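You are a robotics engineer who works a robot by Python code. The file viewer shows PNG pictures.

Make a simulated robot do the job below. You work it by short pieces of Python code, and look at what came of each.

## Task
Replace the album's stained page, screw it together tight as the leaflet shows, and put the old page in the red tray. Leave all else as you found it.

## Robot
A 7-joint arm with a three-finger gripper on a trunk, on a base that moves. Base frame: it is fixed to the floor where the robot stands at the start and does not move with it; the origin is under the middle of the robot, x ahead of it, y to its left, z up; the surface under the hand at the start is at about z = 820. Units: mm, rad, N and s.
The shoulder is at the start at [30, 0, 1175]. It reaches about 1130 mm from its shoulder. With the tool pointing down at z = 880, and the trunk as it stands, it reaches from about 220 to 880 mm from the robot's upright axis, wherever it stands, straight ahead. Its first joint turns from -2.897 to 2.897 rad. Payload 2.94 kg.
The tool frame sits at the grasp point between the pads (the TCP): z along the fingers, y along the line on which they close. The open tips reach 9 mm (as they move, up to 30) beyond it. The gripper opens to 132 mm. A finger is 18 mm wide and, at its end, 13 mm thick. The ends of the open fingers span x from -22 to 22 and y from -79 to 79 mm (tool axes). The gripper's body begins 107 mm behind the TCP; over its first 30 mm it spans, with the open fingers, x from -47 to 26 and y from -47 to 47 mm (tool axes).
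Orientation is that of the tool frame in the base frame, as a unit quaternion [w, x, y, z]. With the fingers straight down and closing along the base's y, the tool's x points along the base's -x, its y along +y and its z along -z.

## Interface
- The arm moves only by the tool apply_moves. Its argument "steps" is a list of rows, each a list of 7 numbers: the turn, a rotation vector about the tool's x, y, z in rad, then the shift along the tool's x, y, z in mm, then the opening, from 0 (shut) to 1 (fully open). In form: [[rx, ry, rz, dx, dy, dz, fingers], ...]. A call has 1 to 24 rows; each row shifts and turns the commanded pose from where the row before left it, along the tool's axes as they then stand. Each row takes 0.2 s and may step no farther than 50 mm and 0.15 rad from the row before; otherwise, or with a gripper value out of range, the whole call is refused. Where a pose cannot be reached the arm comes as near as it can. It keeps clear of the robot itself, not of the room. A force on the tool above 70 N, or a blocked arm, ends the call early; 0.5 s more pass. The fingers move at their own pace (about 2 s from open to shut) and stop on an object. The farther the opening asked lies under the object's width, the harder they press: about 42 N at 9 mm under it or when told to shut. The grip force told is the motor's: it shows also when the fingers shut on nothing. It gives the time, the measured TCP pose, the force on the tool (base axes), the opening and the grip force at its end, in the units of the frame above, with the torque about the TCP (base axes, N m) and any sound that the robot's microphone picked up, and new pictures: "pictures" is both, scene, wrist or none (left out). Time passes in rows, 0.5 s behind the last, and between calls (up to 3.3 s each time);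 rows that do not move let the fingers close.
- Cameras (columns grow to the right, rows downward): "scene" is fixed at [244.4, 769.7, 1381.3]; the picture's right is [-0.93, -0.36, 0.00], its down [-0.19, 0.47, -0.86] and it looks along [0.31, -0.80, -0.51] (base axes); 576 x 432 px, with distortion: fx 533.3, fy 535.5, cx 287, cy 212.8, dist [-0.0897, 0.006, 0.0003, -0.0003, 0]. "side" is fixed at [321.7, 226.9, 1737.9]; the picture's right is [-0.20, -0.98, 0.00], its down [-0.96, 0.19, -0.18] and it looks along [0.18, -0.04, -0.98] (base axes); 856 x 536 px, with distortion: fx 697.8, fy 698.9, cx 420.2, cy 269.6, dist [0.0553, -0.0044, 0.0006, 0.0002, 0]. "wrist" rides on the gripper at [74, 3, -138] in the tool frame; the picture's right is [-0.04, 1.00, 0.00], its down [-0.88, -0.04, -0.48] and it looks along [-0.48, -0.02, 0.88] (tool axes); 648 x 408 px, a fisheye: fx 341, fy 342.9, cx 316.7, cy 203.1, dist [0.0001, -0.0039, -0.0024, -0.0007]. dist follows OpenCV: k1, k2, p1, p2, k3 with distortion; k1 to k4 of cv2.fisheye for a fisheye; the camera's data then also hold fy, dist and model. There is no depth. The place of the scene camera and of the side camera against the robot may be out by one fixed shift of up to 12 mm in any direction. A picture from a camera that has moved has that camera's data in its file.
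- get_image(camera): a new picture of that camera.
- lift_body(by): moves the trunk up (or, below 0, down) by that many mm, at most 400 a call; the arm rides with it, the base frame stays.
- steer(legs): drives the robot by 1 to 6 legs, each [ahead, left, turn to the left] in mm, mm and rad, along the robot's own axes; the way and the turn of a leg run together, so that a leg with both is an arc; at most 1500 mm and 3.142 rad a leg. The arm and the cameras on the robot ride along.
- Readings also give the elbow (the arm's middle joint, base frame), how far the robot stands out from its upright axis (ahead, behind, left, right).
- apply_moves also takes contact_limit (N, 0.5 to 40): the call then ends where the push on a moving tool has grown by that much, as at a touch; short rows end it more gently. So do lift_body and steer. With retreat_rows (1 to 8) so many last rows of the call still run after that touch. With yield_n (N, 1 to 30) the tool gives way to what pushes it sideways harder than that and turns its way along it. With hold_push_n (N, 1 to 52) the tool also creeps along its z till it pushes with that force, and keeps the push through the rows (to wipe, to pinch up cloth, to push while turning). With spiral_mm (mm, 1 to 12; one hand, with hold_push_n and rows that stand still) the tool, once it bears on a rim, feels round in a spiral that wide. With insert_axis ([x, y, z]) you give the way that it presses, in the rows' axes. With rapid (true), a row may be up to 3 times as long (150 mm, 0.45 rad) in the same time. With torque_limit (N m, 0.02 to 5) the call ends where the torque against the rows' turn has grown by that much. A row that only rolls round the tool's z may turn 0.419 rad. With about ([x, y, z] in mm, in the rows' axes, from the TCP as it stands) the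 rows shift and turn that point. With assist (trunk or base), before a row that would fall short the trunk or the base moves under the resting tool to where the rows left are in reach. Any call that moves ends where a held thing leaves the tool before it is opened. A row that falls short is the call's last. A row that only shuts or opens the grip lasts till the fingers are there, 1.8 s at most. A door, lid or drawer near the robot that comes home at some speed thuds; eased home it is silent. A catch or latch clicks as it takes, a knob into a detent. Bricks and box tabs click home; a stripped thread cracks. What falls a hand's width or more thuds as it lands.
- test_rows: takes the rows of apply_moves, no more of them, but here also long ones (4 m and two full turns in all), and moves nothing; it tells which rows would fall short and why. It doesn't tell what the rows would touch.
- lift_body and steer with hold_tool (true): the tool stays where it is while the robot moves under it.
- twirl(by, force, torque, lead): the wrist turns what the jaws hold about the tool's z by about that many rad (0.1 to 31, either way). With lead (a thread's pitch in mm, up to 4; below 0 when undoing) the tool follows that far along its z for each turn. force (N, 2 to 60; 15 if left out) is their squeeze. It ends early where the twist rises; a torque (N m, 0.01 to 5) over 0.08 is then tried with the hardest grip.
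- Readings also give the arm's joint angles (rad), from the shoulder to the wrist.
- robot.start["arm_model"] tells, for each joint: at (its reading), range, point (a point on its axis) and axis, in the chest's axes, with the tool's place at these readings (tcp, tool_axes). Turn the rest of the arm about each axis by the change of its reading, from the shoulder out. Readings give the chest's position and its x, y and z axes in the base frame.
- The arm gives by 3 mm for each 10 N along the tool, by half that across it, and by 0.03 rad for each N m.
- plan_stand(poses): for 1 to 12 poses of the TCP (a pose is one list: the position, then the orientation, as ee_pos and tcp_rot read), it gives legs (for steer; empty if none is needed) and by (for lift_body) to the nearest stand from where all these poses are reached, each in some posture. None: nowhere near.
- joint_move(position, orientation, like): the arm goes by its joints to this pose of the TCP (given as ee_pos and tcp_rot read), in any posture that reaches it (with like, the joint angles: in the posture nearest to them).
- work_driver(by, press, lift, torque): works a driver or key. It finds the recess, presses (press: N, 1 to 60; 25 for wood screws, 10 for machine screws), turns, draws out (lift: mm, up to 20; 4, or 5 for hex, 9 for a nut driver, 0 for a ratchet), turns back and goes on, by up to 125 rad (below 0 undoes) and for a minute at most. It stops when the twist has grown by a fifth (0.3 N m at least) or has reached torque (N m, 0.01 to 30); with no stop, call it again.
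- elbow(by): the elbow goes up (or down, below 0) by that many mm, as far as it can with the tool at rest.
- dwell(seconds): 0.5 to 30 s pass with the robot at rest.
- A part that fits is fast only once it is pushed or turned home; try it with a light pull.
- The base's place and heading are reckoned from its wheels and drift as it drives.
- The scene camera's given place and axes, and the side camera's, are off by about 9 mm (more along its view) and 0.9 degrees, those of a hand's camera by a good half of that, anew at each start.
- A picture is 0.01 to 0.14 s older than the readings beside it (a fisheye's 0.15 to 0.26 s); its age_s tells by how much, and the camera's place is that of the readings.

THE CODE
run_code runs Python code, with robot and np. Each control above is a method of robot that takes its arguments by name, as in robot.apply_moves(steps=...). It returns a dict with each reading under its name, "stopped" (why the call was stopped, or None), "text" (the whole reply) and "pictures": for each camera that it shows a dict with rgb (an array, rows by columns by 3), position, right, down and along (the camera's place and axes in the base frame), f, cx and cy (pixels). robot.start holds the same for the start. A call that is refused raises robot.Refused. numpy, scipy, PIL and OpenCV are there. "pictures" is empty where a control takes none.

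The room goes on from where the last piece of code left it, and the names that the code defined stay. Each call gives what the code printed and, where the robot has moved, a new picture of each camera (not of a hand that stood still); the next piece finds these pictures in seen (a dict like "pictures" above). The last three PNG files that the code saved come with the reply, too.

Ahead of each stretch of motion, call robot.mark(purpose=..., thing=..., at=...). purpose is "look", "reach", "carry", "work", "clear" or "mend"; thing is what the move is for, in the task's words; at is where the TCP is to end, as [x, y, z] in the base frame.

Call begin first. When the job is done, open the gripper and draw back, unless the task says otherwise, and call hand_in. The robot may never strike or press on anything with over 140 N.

Request:
begin()

```text
The code runs in /workdir/runs/start0.
time: 0.0
ee_pos: [497.1, 21.5, 1037.4]
tcp_rot: [-0.001, 0.0, 1.0, 0.0]
force: [0.6, 0.3, 1.0]
wrist_torque: [0.0, 0.0, -0.01]
finger_gap: 132.2
grasp_force: 0.1
joint angles: [-0.047, 0.033, 0.447, 1.895, 0.0, 0.764, 0.047]
elbow: [177.9, 7.9, 1577.1]
trunk travel left (down, up): [-239.0, 301.0]
robot x, y, heading: [0.8, -0.4, -0.004]
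stands out: [552.0, 270.0, 275.0, 270.0]
chest position: [3.4, 1.0, 1174.7]
chest axes: [[1.0, 0.0, -0.0037], [0.0, 1.0, -0.0011], [0.0037, 0.0011, 1.0]]
at 0 s; pictures: scene, wrist, side
```

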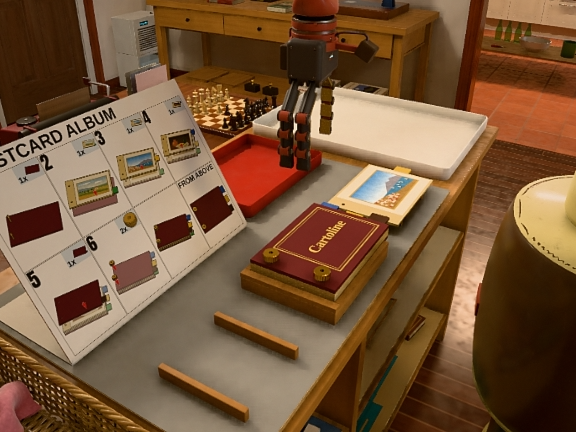

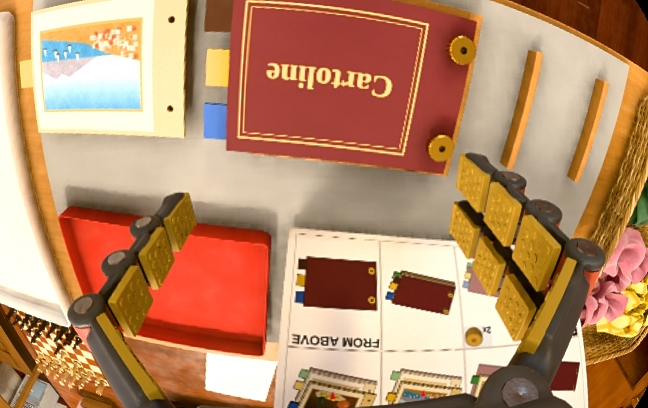

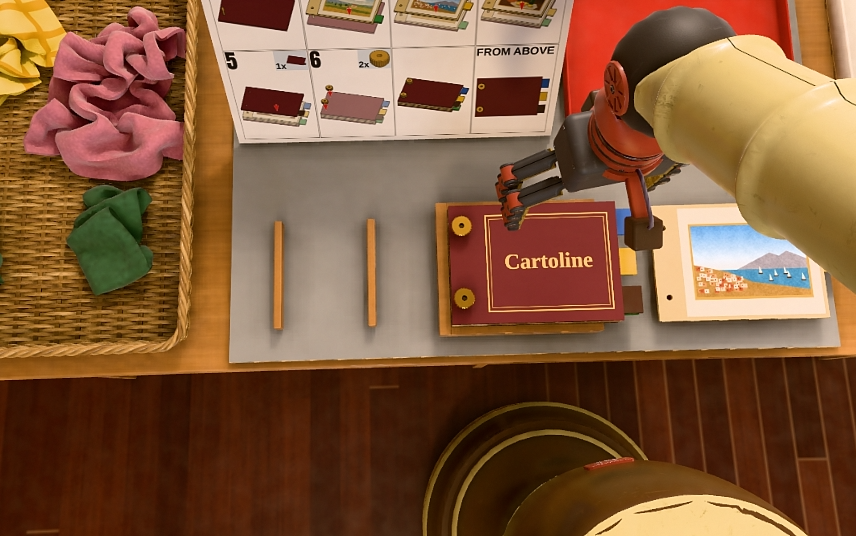

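```python
import cv2, os
from PIL import Image
print(robot.start.keys())
P=robot.start['pictures']
for k,v in P.items():
    print(k,{a:(b if a!='rgb' else b.shape) for a,b in v.items()})
print(robot.start['arm_model'])
def crop(p,x0,y0,x1,y1,s,name):
    im=Image.fromarray(p['rgb'][y0:y1,x0:x1]).resize((int((x1-x0)*s),int((y1-y0)*s)),Image.LANCZOS); im.save(name)
crop(P['scene'],0,70,260,370,4,'a.png')
crop(P['side'],190,0,600,160,3.5,'b.png')
crop(P['scene'],220,150,450,340,5,'c.png')
print(os.getcwd(), os.listdir('.'))
```

```text
dict_keys(['stopped', 'text', 'time', 'ee_pos', 'tcp_rot', 'force', 'wrist_torque', 'finger_gap', 'grasp_force', 'joint angles', 'elbow', 'trunk travel left (down, up)', 'robot x, y, heading', 'stands out', 'chest position', 'chest axes', 'pictures', 'arm_model'])
scene {'position': array([ 244.4,  769.7, 1381.3]), 'right': array([-0.9315, -0.3637,  0.    ]), 'down': array([-0.1852,  0.4743, -0.8607]), 'along': array([ 0.313 , -0.8017, -0.5091]), 'f': 533.3, 'cx': 287.0, 'cy': 212.8, 'fy': 535.5, 'dist': array([-0.0897,  0.006 ,  0.0003, -0.0003,  0.    ]), 'model': 'radial', 'age_s': 0.112, 'rgb': (432, 576, 3)}
wrist {'position': array([ 422.8,   25.8, 1176.2]), 'right': array([ 0.0451,  0.999 , -0.0013]), 'down': array([ 0.8794, -0.039 ,  0.4745]), 'along': array([ 0.4739, -0.0226, -0.8803]), 'f': 341.0, 'cx': 316.7, 'cy': 203.1, 'fy': 342.9, 'dist': array([ 0.0001, -0.0039, -0.0024, -0.0007]), 'model': 'fisheye', 'age_s': 0.179, 'rgb': (408, 648, 3)}
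side {'position': array([ 321.7,  226.9, 1737.9]), 'right': array([-0.1972, -0.9804,  0.    ]), 'down': array([-0.9637,  0.1939, -0.1837]), 'along': array([ 0.18  , -0.0362, -0.983 ]), 'f': 697.8, 'cx': 420.2, 'cy': 269.6, 'fy': 698.9, 'dist': array([ 0.0553, -0.0044,  0.0006,  0.0002,  0.    ]), 'model': 'radial', 'age_s': 0.115, 'rgb': (536, 856, 3)}
{'at': [-0.04677, 0.03246, 0.4475, 1.8949, -0.00017, 0.76411, 0.04677], 'range': [[-2.86234, 2.86234], [-1.46608, 2.05949], [-0.45379, 1.65806], [0.03491, 2.56563], [-2.86234, 2.86234], [-2.00713, 2.00713], [-3.00197, 3.00197]], 'point': [[26.3, -1.1, -176.8], [25.7, -1.3, 1.2], [32.1, -1.2, 224.7], [171.5, 5.2, 404.3], [293.2, 11.0, 338.5], [488.4, 20.3, 137.0], [488.9, 20.4, 67.1]], 'axis': [[0.0037, 0.0011, -1.0], [-0.0468, 0.9989, 0.0009], [-0.0468, 0.9989, 0.0009], [-0.0468, 0.9989, 0.0009], [0.6957, 0.0332, -0.7176], [-0.0469, 0.9989, 0.0008], [0.0063, 0.0011, -1.0]], 'slides': [False, False, False, False, False, False, False], 'tcp': [490.1, 20.6, -130.9], 'tool_axes': [[-1.0, -0.0001, -0.0063], [-0.0001, 1.0, 0.0011], [0.0063, 0.0011, -1.0]]}
/workdir/runs/start0 ['now.json', '.link', '.new', 'a.png', '.mark', 'c.png', '.shown', 'printed.txt', 'pics', 'b.png']
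at 0 s; pictures: a.png, b.png, c.png
```

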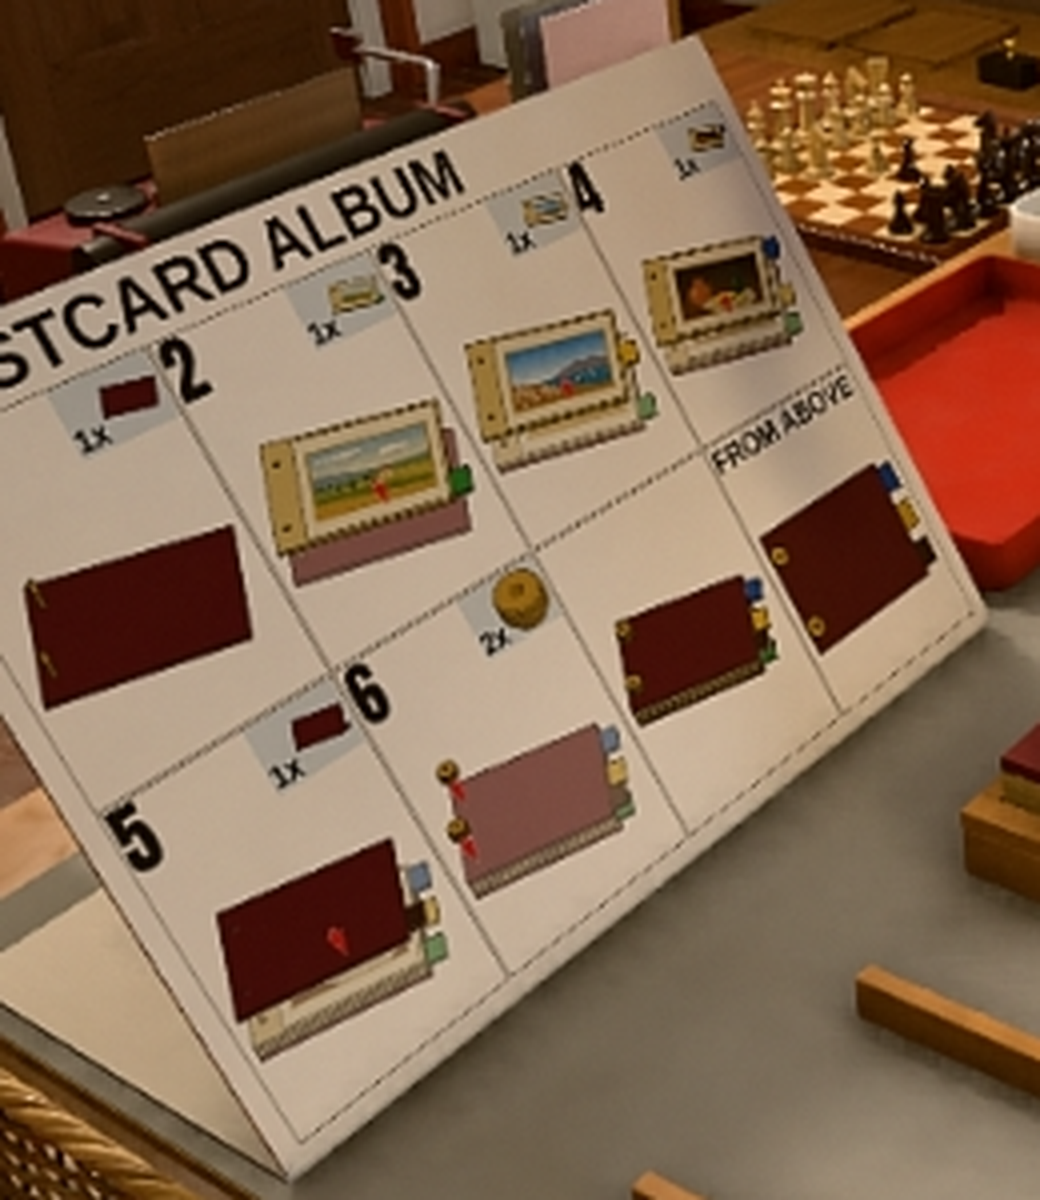

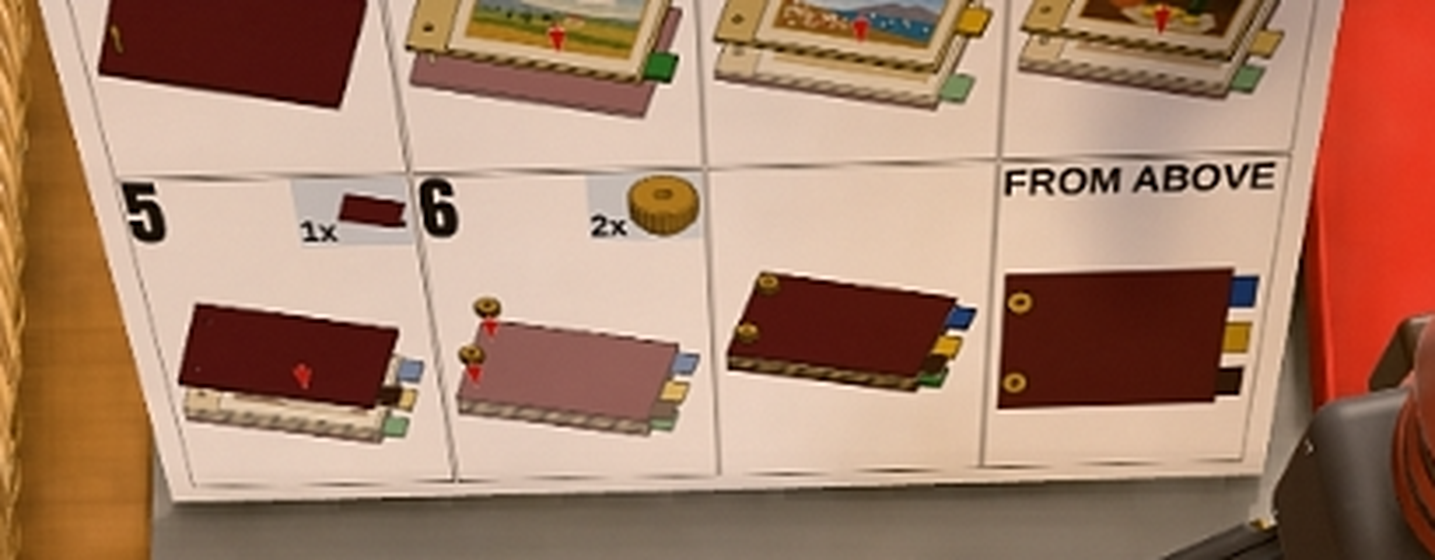

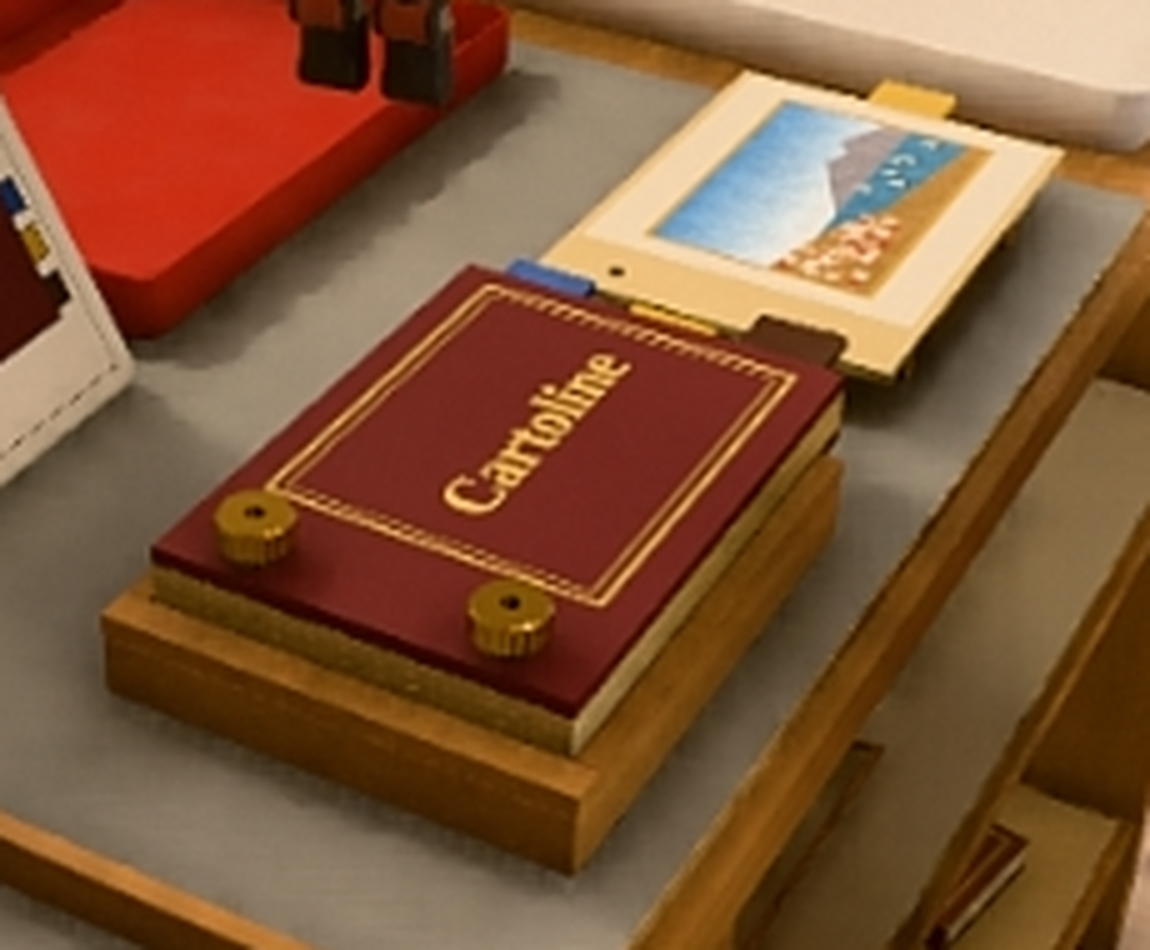

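```python
crop(P['side'],420,180,856,370,3.2,'a.png')
crop(P['wrist'],0,0,330,200,4,'b.png')
crop(P['wrist'],318,0,648,200,4,'c.png')
```

```text
at 0 s; pictures: a.png, b.png, c.png
```

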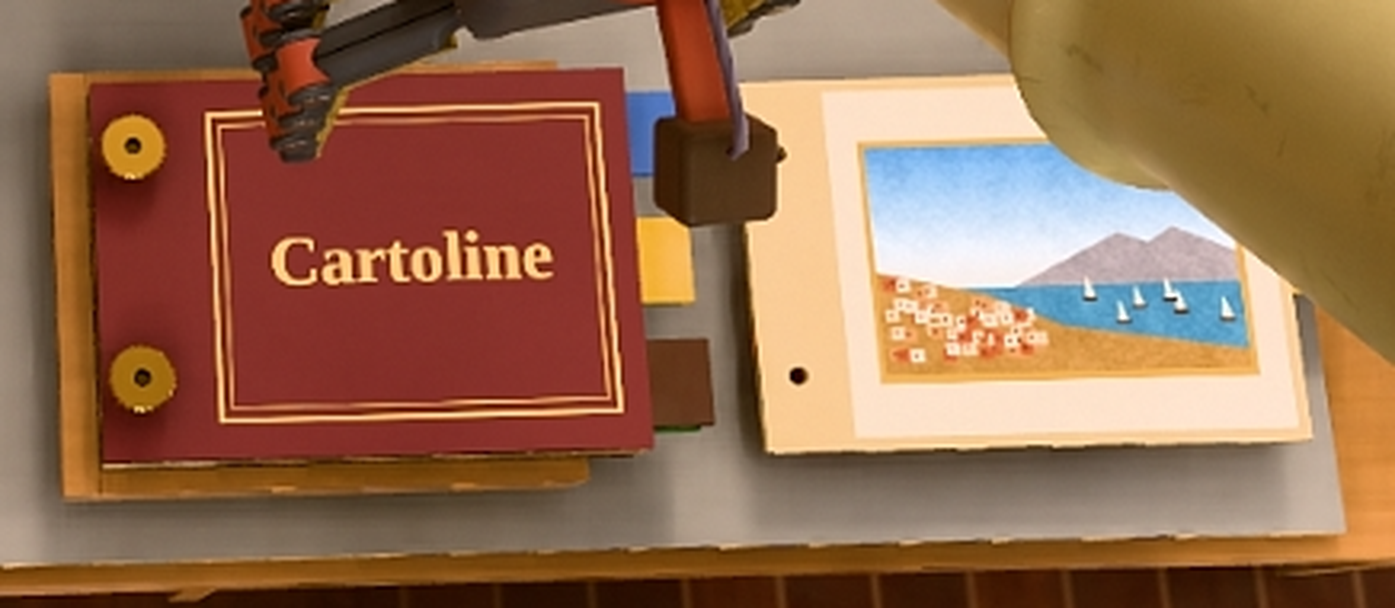

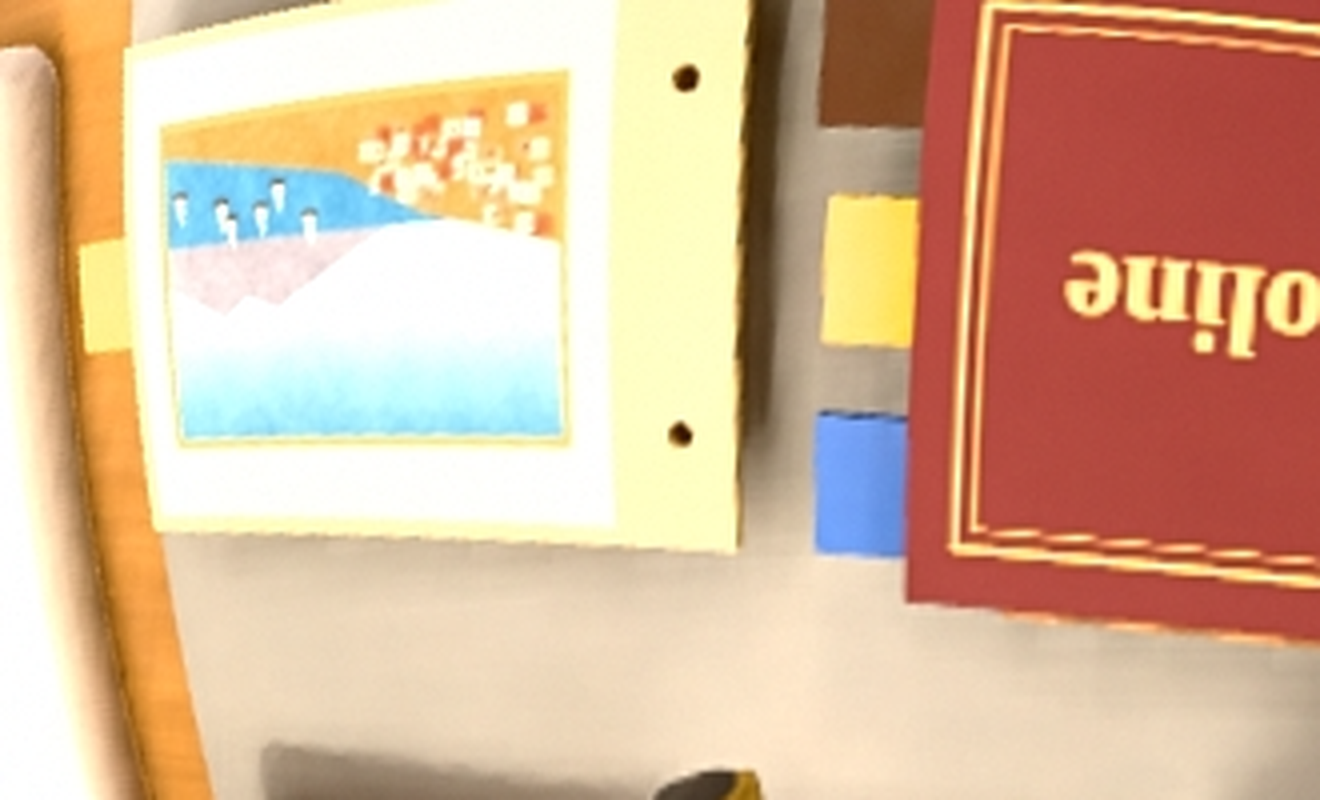

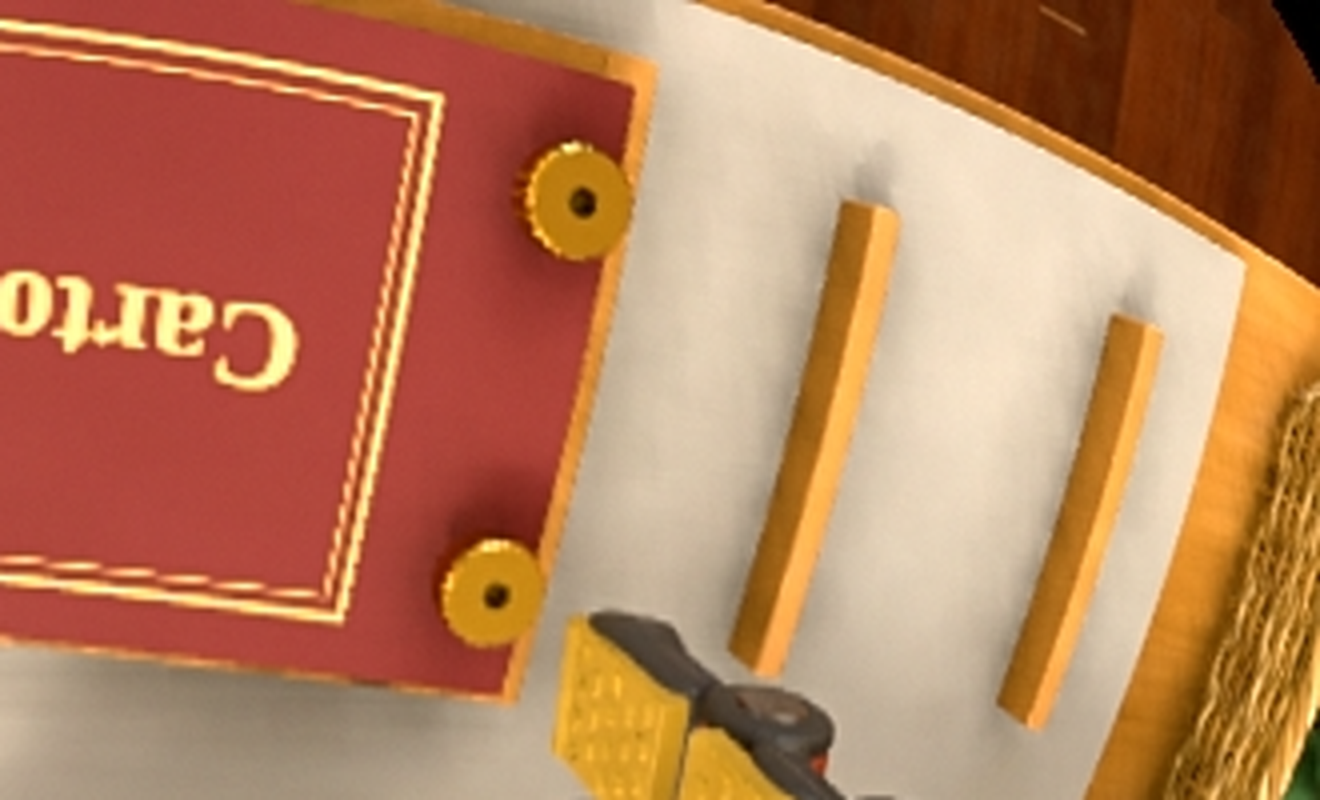

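```python
from scipy.spatial.transform import Rotation as Rot
from scipy.optimize import least_squares
np.set_printoptions(precision=2,suppress=True,linewidth=160)
def Kof(p): return np.array([[p['f'],0,p['cx']],[0,p['fy'],p['cy']],[0,0,1.]])
def Rof(p):
    R=np.array([p['right'],p['down'],p['along']]).T
    u,s,vt=np.linalg.svd(R); return u@vt
def rayc(p,uv):
    a=np.array(uv,float).reshape(-1,1,2)
    if p['model']=='fisheye': n=cv2.fisheye.undistortPoints(a,Kof(p),np.array(p['dist'],float))
    else: n=cv2.undistortPoints(a,Kof(p),np.array(p['dist'],float))
    n=n.reshape(-1,2); d=np.c_[n,np.ones(len(n))]; return d/np.linalg.norm(d,axis=1)[:,None]
def ray(p,uv): return rayc(p,uv)@Rof(p).T
def proj(p,X):
    X=np.array(X,float).reshape(-1,3); c=(X-p['position'])@Rof(p)
    if p['model']=='fisheye':
        r=np.hypot(c[:,0],c[:,1]); th=np.arctan2(r,c[:,2]); k=p['dist']
        td=th*(1+k[0]*th**2+k[1]*th**4+k[2]*th**6+k[3]*th**8)
        return np.c_[p['f']*td*c[:,0]/np.maximum(r,1e-9)+p['cx'],p['fy']*td*c[:,1]/np.maximum(r,1e-9)+p['cy']]
    return cv2.projectPoints(c.reshape(-1,1,3),np.zeros(3),np.zeros(3),Kof(p),np.array(p['dist'],float))[0].reshape(-1,2)
def onz(p,uv,z):
    d=ray(p,uv); t=(z-p['position'][2])/d[:,2]; return np.squeeze(p['position']+d*t[:,None])
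def tri(obs):
    A=np.zeros((3,3));b=np.zeros(3)
    for p,uv in obs:
        d=ray(p,uv)[0]; M=np.eye(3)-np.outer(d,d); A+=M;b+=M@p['position']
    X=np.linalg.solve(A,b); return X,[ (proj(p,X)[0]-uv).round(1) for p,uv in obs]
def un(x,y,x0,y0,s): return np.array([x0+(x+.5)/s-.5,y0+(y+.5)/s-.5])
sd=lambda x,y:un(x,y,420,180,3.2); sc=lambda x,y:un(x,y,220,150,5); w1=lambda x,y:un(x,y,0,0,4); w2=lambda x,y:un(x,y,318,0,4)
pts={
'nutF':dict(side=sd(133,145),scene=sc(255,512),wrist=w2(497,596)),
'nutN':dict(side=sd(142,377),scene=sc(511,602),wrist=w2(582,202)),
'cFL':dict(side=sd(90,84),scene=sc(152,548),wrist=w2(503,697)),
'cNL':dict(side=sd(104,462),scene=sc(577,703),wrist=w2(636,87)),
'cFR':dict(side=sd(623,68),scene=sc(471,265),wrist=w1(906,601)),
'cNR':dict(side=sd(654,447),scene=sc(845,372)),
'gFL':dict(side=sd(205,112),scene=sc(263,487),wrist=w2(343,624)),
'gNL':dict(side=sd(220,423),scene=sc(604,607),wrist=w2(445,94)),
'gFR':dict(side=sd(599,101),scene=sc(486,284),wrist=w1(949,555)),
'gNR':dict(side=sd(624,412),scene=sc(798,374),wrist=w1(982,2)),
'hF':dict(side=sd(779,154),scene=sc(617,271),wrist=w1(680,434)),
'hN':dict(side=sd(798,376),wrist=w1(685,78)),
'pNL':dict(side=sd(767,452),scene=sc(893,375)),
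'pNR':dict(side=sd(1311,437),scene=sc(1063,150),wrist=w1(126,48)),
'pFR':dict(scene=sc(745,71),wrist=w1(155,530)),
'iFL':dict(side=sd(858,142),scene=sc(645,234),wrist=w1(571,446)),
'iNL':dict(side=sd(882,383),scene=sc(868,299),wrist=w1(570,69)),
'iNR':dict(side=sd(1260,374),scene=sc(995,151),wrist=w1(160,126)),
}
for k,v in pts.items():
    print(k,*tri([(P[c],uv) for c,uv in v.items()]))
```

```text
nutF [520.94 133.87 899.35] [array([ 1. , -0.7]), array([-0.3,  0.2]), array([ 1.1, -1. ])]
nutN [432.   148.62 898.06] [array([ 1.4, -0.9]), array([-0.9,  0.5]), array([ 1.4, -1.9])]
cFL [552.38 143.99 884.12] [array([ 0.7, -0.8]), array([-0.1,  0.2]), array([ 0.8, -0.9])]
cNL [404.71 168.37 882.07] [array([ 1.4, -0.8]), array([-1.1,  0.6]), array([ 1.2, -2. ])]
cFR [516.44 -61.29 887.9 ] [array([ 0.1, -1. ]), array([-0.8, -0.4]), array([ 0. , -3.2])]
cNR [367.56 -35.34 888.5 ] [array([0.2, 0.5]), array([-0.4, -0. ])]
gFL [531.88 101.68 885.82] [array([ 1., -1.]), array([-0.3,  0.2]), array([ 1.2, -1.3])]
gNL [410.43 121.87 883.53] [array([ 1.2, -0.7]), array([-1.2,  0.4]), array([ 1. , -2.3])]
gFR [506.   -49.23 888.12] [array([ 0.3, -1.6]), array([-0.6, -0.3]), array([ 0.5, -3.5])]
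gNR [385.17 -30.78 885.23] [array([ 1.5, -1.6]), array([-1.5,  0.5]), array([ 0.9, -4.6])]
hF [ 476.12 -122.78  860.68] [array([ 0.2, -1.4]), array([-1. , -0.2]), array([-0.1, -3.7])]
hN [ 389.05 -120.63  828.9 ] [array([ 1.8, -0.9]), array([ 2.2, -1. ])]
pNL [358.13 -86.86 859.62] [array([0.4, 0.9]), array([-0.7, -0.1])]
pNR [ 326.91 -296.32  857.99] [array([ 2.1, -2.1]), array([-1.7,  0.5]), array([ 0.5, -4.6])]
pFR [ 475.39 -321.1   859.65] [array([-2. ,  0.1]), array([-1.6, -3. ])]
iFL [ 474.34 -154.3   861.61] [array([ 0.3, -1.3]), array([-1.4, -0.2]), array([-0.4, -4.1])]
iNL [ 379.35 -140.85  857.39] [array([ 1.3, -2. ]), array([-1.1,  0.4]), array([ 0.7, -4.2])]
iNR [ 354.73 -284.59  857.9 ] [array([ 1.7, -2.3]), array([-1.8,  0.5]), array([ 0.1, -5.1])]
at 0 s; pictures: none, as the robot has not moved
```

```python
def adj(p,v):
    q=dict(p); R=Rot.from_rotvec(v[3:6]).as_matrix()@Rof(p)
    q['position']=p['position']+v[:3]; q['right'],q['down'],q['along']=R.T; return q
names=list(pts)
X0=np.array([tri([(P[c],uv) for c,uv in pts[k].items()])[0] for k in names])
cams=['side','scene','wrist']
def res(x):
    C={c:adj(P[c],x[6*i:6*i+6]) for i,c in enumerate(cams)}
    X=x[18:].reshape(-1,3); r=[]
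    for k,Xk in zip(names,X):
        for c,uv in pts[k].items(): r+=list((proj(C[c],Xk)[0]-uv)/0.4)
    for i,(s,a) in enumerate([(9,.01),(9,.01),(3,.005)]):
        r+=list(x[6*i:6*i+3]/s)+list(x[6*i+3:6*i+6]/a)
    for g in [[k for k in names if k[0] in 'cg'],[k for k in names if k[0] in 'hpi'],['nutF','nutN']]:
        z=np.array([X[names.index(k),2] for k in g]); r+=list((z-z.mean())/0.2)
    return np.array(r)
s=least_squares(res,np.r_[np.zeros(18),X0.ravel()],loss='soft_l1')
print(s.cost,s.x[:18].reshape(3,6)*[1,1,1,57.3,57.3,57.3])
X=dict(zip(names,s.x[18:].reshape(-1,3)))
for k in X: print(k,X[k])
C={c:adj(P[c],s.x[6*i:6*i+6]) for i,c in enumerate(cams)}
d=lambda a,b:(np.linalg.norm(X[a]-X[b]).round(1),np.degrees(np.arctan2(*(X[a]-X[b])[1::-1])).round(2))
for a,b in [('nutF','nutN'),('cFL','cNL'),('cFR','cNR'),('cFL','cFR'),('cNL','cNR'),('hF','hN'),('pFR','pNR'),('pNL','pNR'),('gFL','gFR'),('iNL','iNR')]: print(a,b,d(a,b))
crop(P['scene'],130,240,360,432,5,'a.png')
crop(P['side'],220,180,500,370,4.5,'b.png')
crop(P['scene'],300,140,450,250,8,'c.png')
```

```text
9.312806647167223 [[ 4.56  0.74  4.3  -0.03  0.2   0.5 ]
 [ 0.72 -1.66 -3.33  0.16  0.09  0.4 ]
 [-0.54  0.1  -0.08  0.35 -0.1  -0.19]]
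nutF [524.26 136.41 894.92]
nutN [434.36 150.95 894.91]
cFL [555.88 146.71 880.03]
cNL [406.84 170.72 880.  ]
cFR [521.71 -62.53 880.04]
cNR [372.83 -38.58 880.07]
gFL [535.83 103.78 880.09]
gNL [412.83 123.98 880.09]
gFR [511.13 -50.42 880.05]
gNR [388.27 -30.67 880.07]
hF [ 480.98 -125.35  851.8 ]
hN [ 391.46 -110.58  851.79]
pNL [363.8  -90.41 851.77]
pNR [ 330.68 -299.12  851.81]
pFR [ 479.48 -323.89  851.79]
iFL [ 479.68 -157.95  851.81]
iNL [ 382.54 -142.    851.79]
iNR [ 358.72 -287.3   851.78]
nutF nutN (np.float64(91.1), np.float64(-9.19))
cFL cNL (np.float64(151.0), np.float64(-9.15))
cFR cNR (np.float64(150.8), np.float64(-9.14))
cFL cFR (np.float64(212.0), np.float64(80.73))
cNL cNR (np.float64(212.0), np.float64(80.77))
hF hN (np.float64(90.7), np.float64(-9.37))
pFR pNR (np.float64(150.8), np.float64(-9.45))
pNL pNR (np.float64(211.3), np.float64(80.98))
gFL gFR (np.float64(156.2), np.float64(80.9))
iNL iNR (np.float64(147.2), np.float64(80.69))
at 0 s; pictures: a.png, b.png, c.png
```

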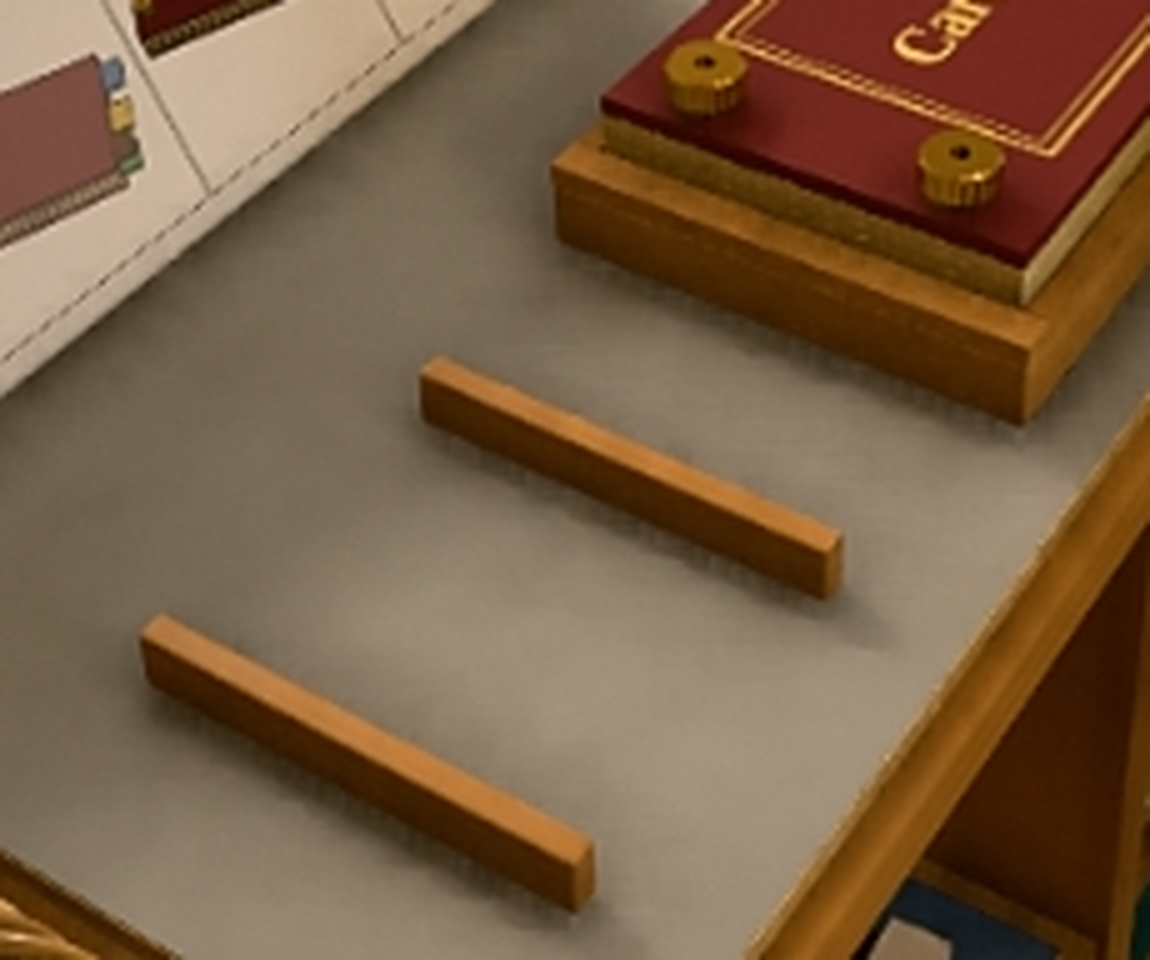

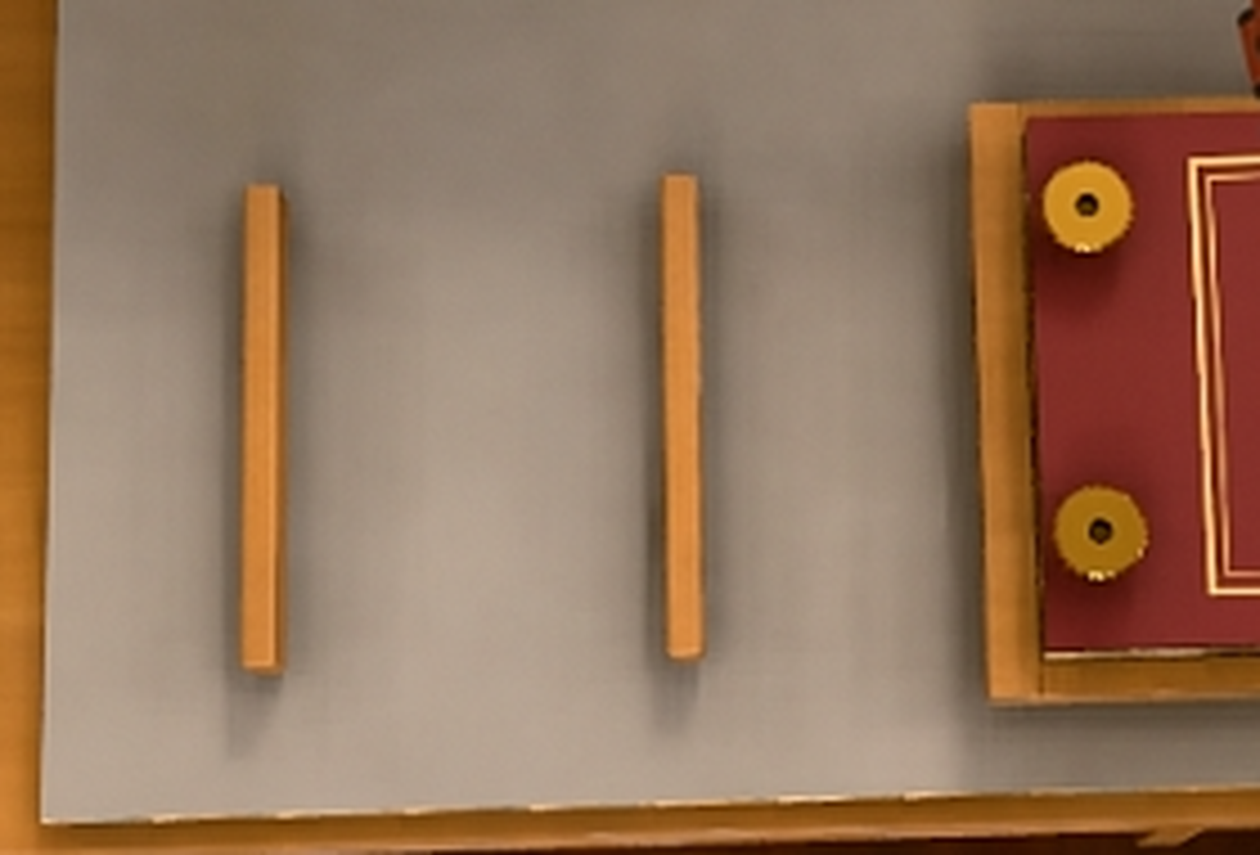

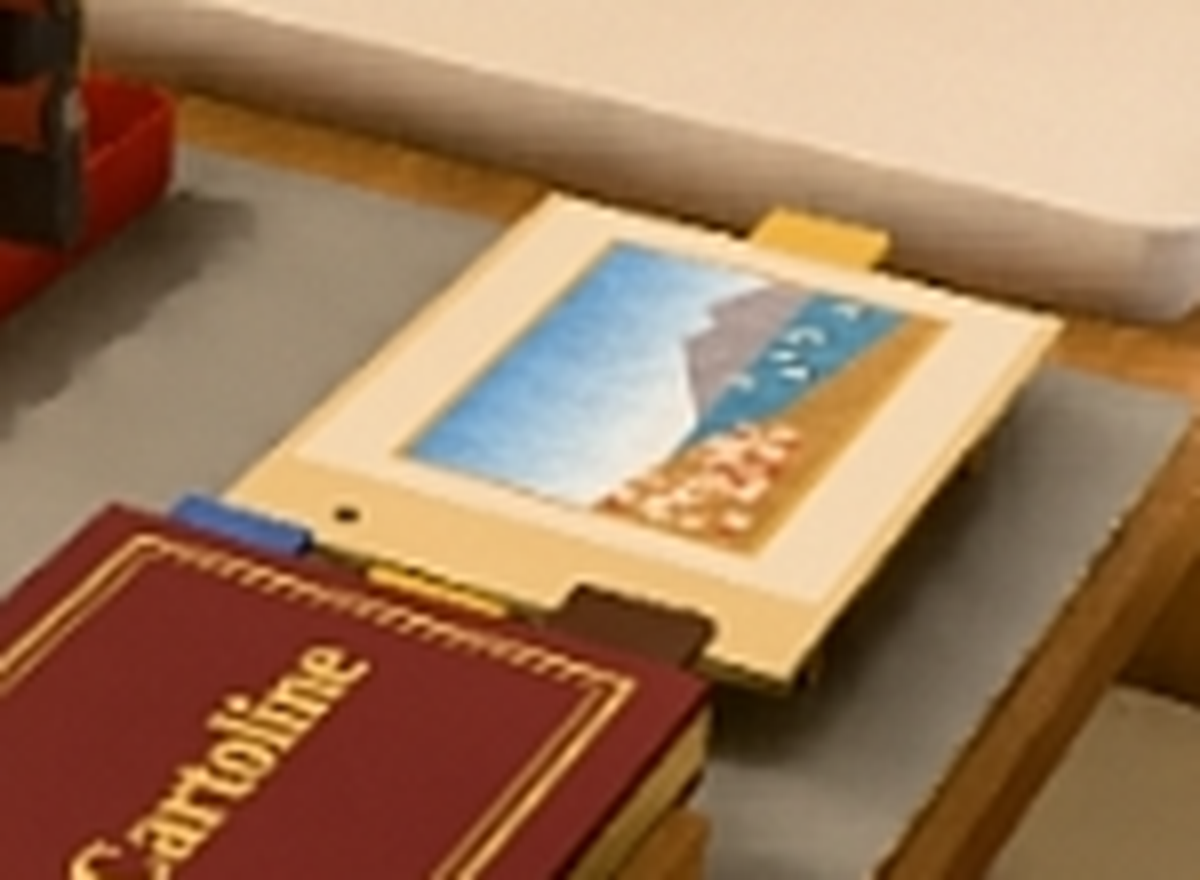

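```python
ang=np.radians(-9.2)
U=np.array([np.cos(ang),np.sin(ang),0]); V=np.array([-np.sin(ang),np.cos(ang),0]); Z=np.array([0,0,1.])
O=(X['nutF']+X['nutN'])/2; O[2]=0
def A(p): p=np.array(p)-O; return np.array([p@U,p@V,p[...,2]]).T
for k in X: print(k,A(X[k]))
s2=lambda x,y:un(x,y,130,240,5); d2=lambda x,y:un(x,y,220,180,4.5); s3=lambda x,y:un(x,y,300,140,8)
more={
'r1FL':dict(side=d2(663,175),scene=s2(420,373),wrist=w2(782,677)),
'r1NL':dict(side=d2(668,657),scene=s2(829,553),wrist=w2(899,211)),
'r1NR':dict(side=d2(703,656),scene=s2(844,534),wrist=w2(874,204)),
'r2FL':dict(side=d2(246,185),scene=s2(139,637),wrist=w2(1046,727)),
'r2NL':dict(side=d2(241,668),scene=s2(575,867),wrist=w2(1163,329)),
'plFL':dict(side=d2(970,104),scene=s2(551,166),wrist=w2(517,702)),
'plNL':dict(side=d2(989,700),scene=s2(1031,350),wrist=w2(658,65)),
'plNR':dict(side=sd(588,480),scene=sc(843,459)),
'matNL':dict(side=d2(42,820),wrist=w2(1245,262)),
'matNR':dict(side=sd(1346,532),scene=s3(1192,403)),
'blueFR':dict(scene=s3(190,494),wrist=w1(815,553)),
'blueNR':dict(scene=s3(312,531),wrist=w1(817,413)),
'yelFR':dict(side=sd(689,215),scene=s3(375,563),wrist=w1(822,344)),
'yelNR':dict(side=sd(695,302),scene=s3(506,606),wrist=w1(828,196)),
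'brFR':dict(side=sd(708,338),scene=s3(578,583),wrist=w1(820,126)),
'brNR':dict(side=sd(715,424),scene=s3(717,620)),
'ntFR':dict(scene=s3(779,208),wrist=w1(85,353)),
'ntNR':dict(scene=s3(890,233),wrist=w1(78,246)),
}
for k,v in more.items():
    x,e=tri([(C[c],uv) for c,uv in v.items()]); X[k]=x; print(k,x,A(x),e)
def height(cam,top,uv):
    f=lambda z:(proj(cam,[top[0],top[1],z[0]])[0]-uv)
    s=least_squares(f,[top[2]]); return s.x[0].round(1),s.fun.round(1)
print('rail bottom',height(C['scene'],X['r1NL'],s2(826,599)),height(C['scene'],X['r2NL'],s2(576,912)))
print('plinth bottom',height(C['scene'],X['plNL'],s2(1024,426)))
print('cover bottom',height(C['scene'],X['cNL'],s2(1026,268)),height(C['scene'],X['cNL'],s2(1023,305)))
print('new page bottom',height(C['scene'],X['pNL'],s3(790,697)))
crop(P['wrist'],30,180,330,408,4,'a.png')
crop(P['side'],540,0,856,220,4,'b.png')
crop(P['scene'],190,80,510,240,4,'c.png')
```

```text
nutF [ 45.53   0.01 894.92]
nutN [-45.53  -0.01 894.91]
cFL [ 75.1   15.23 880.03]
cNL [-75.86  15.11 880.  ]
cFR [  74.82 -196.78  880.04]
cNR [ -75.98 -196.94  880.07]
gFL [ 62.17 -30.35 880.09]
gNL [-62.47 -30.08 880.09]
gFR [  62.44 -186.52  880.05]
gNR [ -61.99 -186.66  880.07]
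hF [  44.66 -265.3   851.8 ]
hN [ -46.07 -265.03  851.79]
pNL [ -76.6  -249.54  851.77]
pNR [ -75.93 -460.86  851.81]
pFR [  74.92 -461.52  851.79]
iFL [  48.59 -297.69  851.81]
iNL [ -49.85 -297.48  851.79]
iNR [ -50.13 -444.72  851.78]
r1FL [567.35 251.88 846.79] [ 69.6  120.89 846.79] [array([-0. ,  0.4]), array([0.1, 0.1]), array([-0.1,  0.6])]
r1NL [428.52 274.36 845.63] [-71.03 120.87 845.63] [array([ 0.6, -0.3]), array([0.4, 0.5]), array([0.6, 0.6])]
r1NR [427.43 265.1  845.01] [-70.62 111.56 845.01] [array([ 0.1, -0.6]), array([0.6, 0.3]), array([0.3, 0.2])]
r2FL [586.92 372.11 846.4 ] [ 69.7 242.7 846.4] [array([0.1, 0.6]), array([0.2, 0.2]), array([-0. ,  0.9])]
r2NL [448.24 394.47 845.47] [-70.77 242.6  845.47] [array([ 0.5, -0.1]), array([0.4, 0.5]), array([0.4, 0.6])]
plFL [568.37 160.   858.13] [ 85.3   30.35 858.13] [array([0. , 0.4]), array([0.2, 0.1]), array([-0. ,  0.8])]
plNL [398.92 187.65 857.95] [-86.38  30.55 857.95] [array([ 0.1, -0.8]), array([0.2, 0.2]), array([ 0.3, -0.7])]
plNR [366.35 -16.5  858.86] [ -85.9  -176.18  858.86] [array([-0.1, -0.3]), array([0.2, 0. ])]
matNL [418.4  461.54 824.68] [-110.95  304.04  824.68] [array([0.1, 0.2]), array([0. , 0.2])]
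matNR [ 292.9  -316.67  825.37] [-110.41 -484.23  825.37] [array([-0.4, -0.9]), array([0.5, 0. ])]
blueFR [510.07 -85.71 872.51] [  67.04 -221.52  872.51] [array([-0.1, -0. ]), array([-0. , -0.1])]
blueNR [476.91 -79.65 872.51] [  33.34 -220.84  872.51] [array([0.3, 0.1]), array([0.2, 0.6])]
yelFR [460.95 -77.82 868.32] [  17.29 -221.58  868.32] [array([-0.2, -0.1]), array([0.1, 0. ]), array([-0.2,  0.1])]
yelNR [426.92 -72.16 867.24] [ -17.2  -221.44  867.24] [array([-0.1, -0.5]), array([0.5, 0. ]), array([0.2, 0.3])]
brFR [410.58 -69.25 878.72] [ -33.8  -221.18  878.72] [array([-0.4, -0.2]), array([0.2, 0. ]), array([-0.4,  0.1])]
brNR [377.23 -63.81 879.41] [ -67.59 -221.14  879.41] [array([-0.1, -0.1]), array([0.1, 0. ])]
ntFR [ 417.37 -340.02  851.18] [  16.19 -487.38  851.18] [array([-0.2,  0.1]), array([-0.2, -0.3])]
ntNR [ 384.01 -331.67  853.37] [ -18.07 -484.47  853.37] [array([-0.1,  0. ]), array([-0.1, -0.1])]
rail bottom (np.float64(828.9), array([0.9, 0. ])) (np.float64(829.6), array([ 0.8, -0.1]))
plinth bottom (np.float64(828.6), array([0.6, 0. ]))
cover bottom (np.float64(873.8), array([-0., -0.])) (np.float64(859.7), array([0.1, 0. ]))
new page bottom (np.float64(846.7), array([-0.7, -0.1]))
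at 0 s; pictures: a.png, b.png, c.png
```

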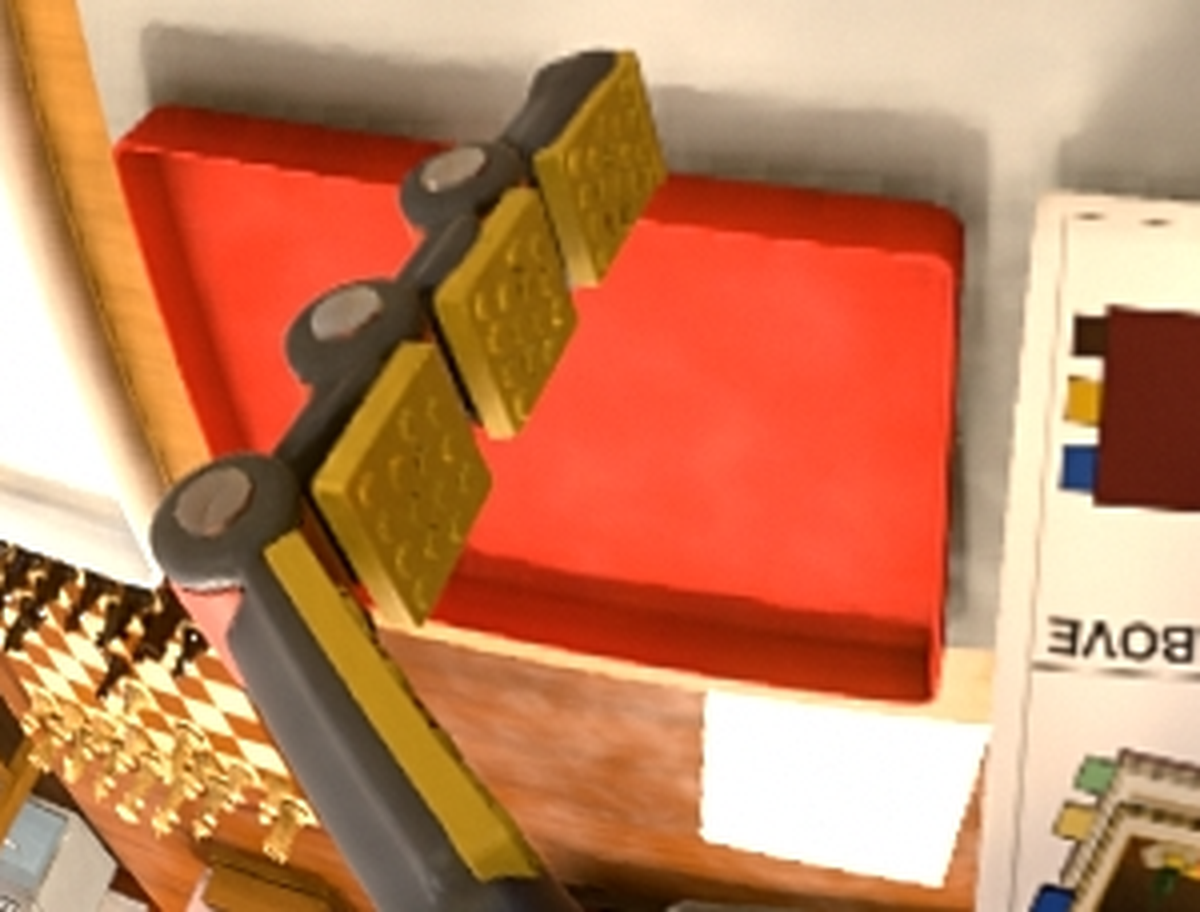

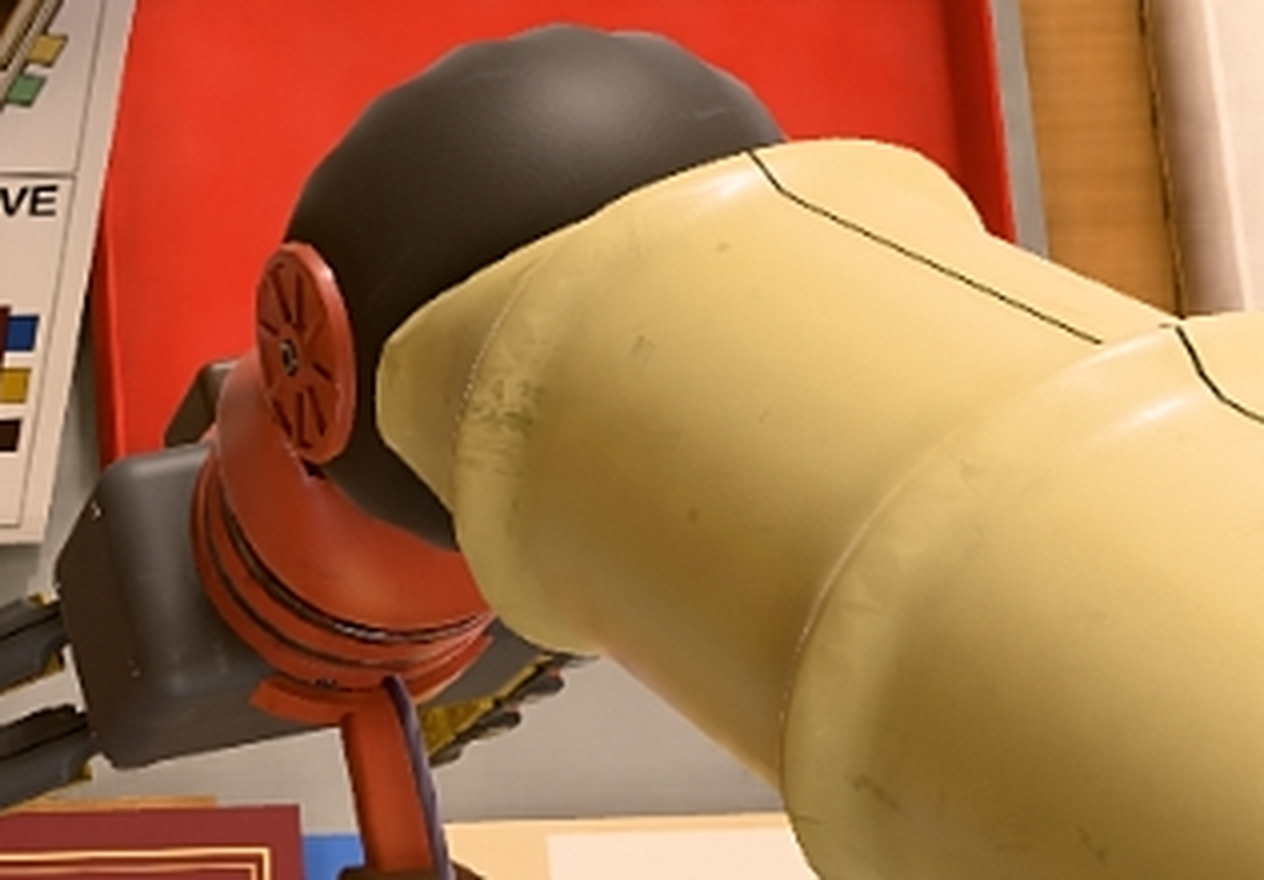

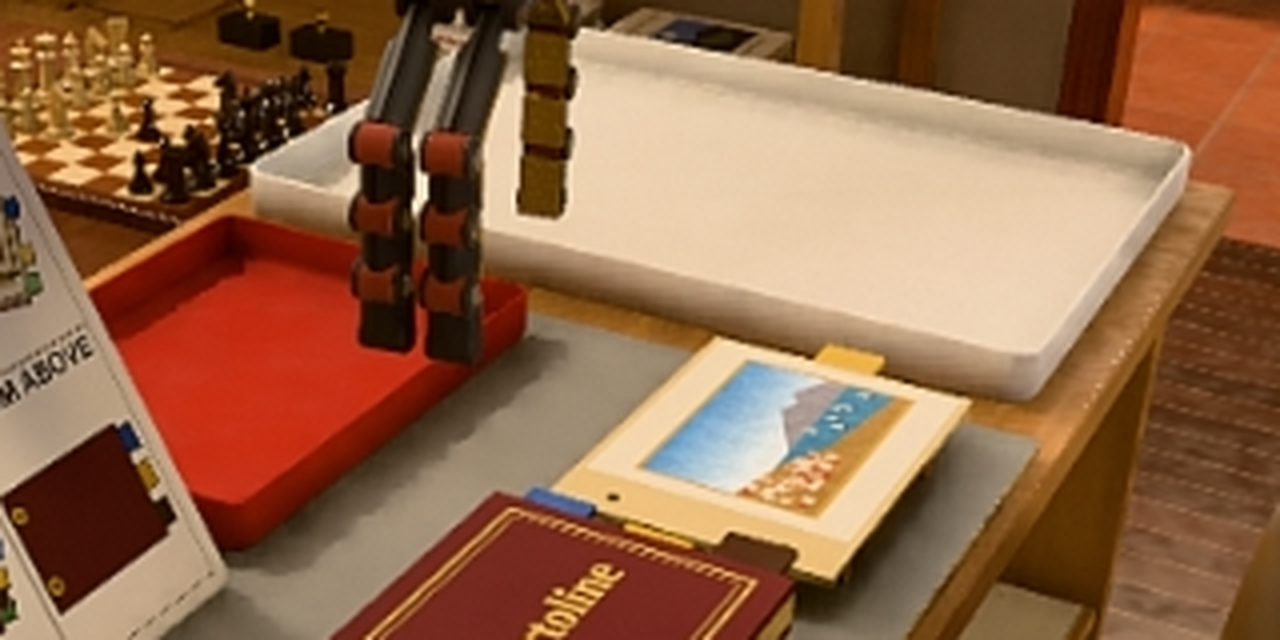

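```python
def Rq(q): return Rot.from_quat([q[1],q[2],q[3],q[0]]).as_matrix()
def pose(r): return np.array(r['ee_pos'],float),Rq(r['tcp_rot'])
p0,R0=pose(robot.start); print(p0,robot.start['tcp_rot'])
def over(cam,Xs,x0,y0,x1,y1,s,name,lines=None,rad=3):
    im=np.array(Image.fromarray(cam['rgb'][y0:y1,x0:x1]).resize((int((x1-x0)*s),int((y1-y0)*s)),Image.BICUBIC))
    f=lambda X:((proj(cam,X)-[x0,y0]+.5)*s-.5)
    if Xs is not None:
        for u in f(Xs): cv2.circle(im,(int(round(u[0])),int(round(u[1]))),rad,(0,255,255),1,cv2.LINE_AA)
    for L in (lines or []):
        cv2.polylines(im,[np.round(f(L)).astype(np.int32)],False,(0,255,0),1,cv2.LINE_AA)
    if name: Image.fromarray(im).save(name)
    return im
tips=np.array([[9,-66,9],[-9,-66,9],[22,66,9],[4,66,9],[-4,66,9],[-22,66,9]],float)
W=p0+tips@R0.T
a=over(C['wrist'],W,70,170,220,350,5,None); b=over(C['wrist'],W,440,140,600,320,5,None)
Image.fromarray(np.hstack([a,b])).save('a.png')
over(C['scene'],W,260,70,350,180,9,'b.png')
over(C['side'],W,480,140,700,260,6,'c.png')
print((P['wrist']['position']-p0)@R0, R0.T@Rof(P['wrist']))
```

```text
[ 497.1   21.5 1037.4] [-0.001, 0.0, 1.0, 0.0]
[  74.58    4.3  -138.65] [[-0.05 -0.88 -0.48]
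 [ 1.   -0.04 -0.02]
 [ 0.   -0.48  0.88]]
at 0 s; pictures: a.png, b.png, c.png
```

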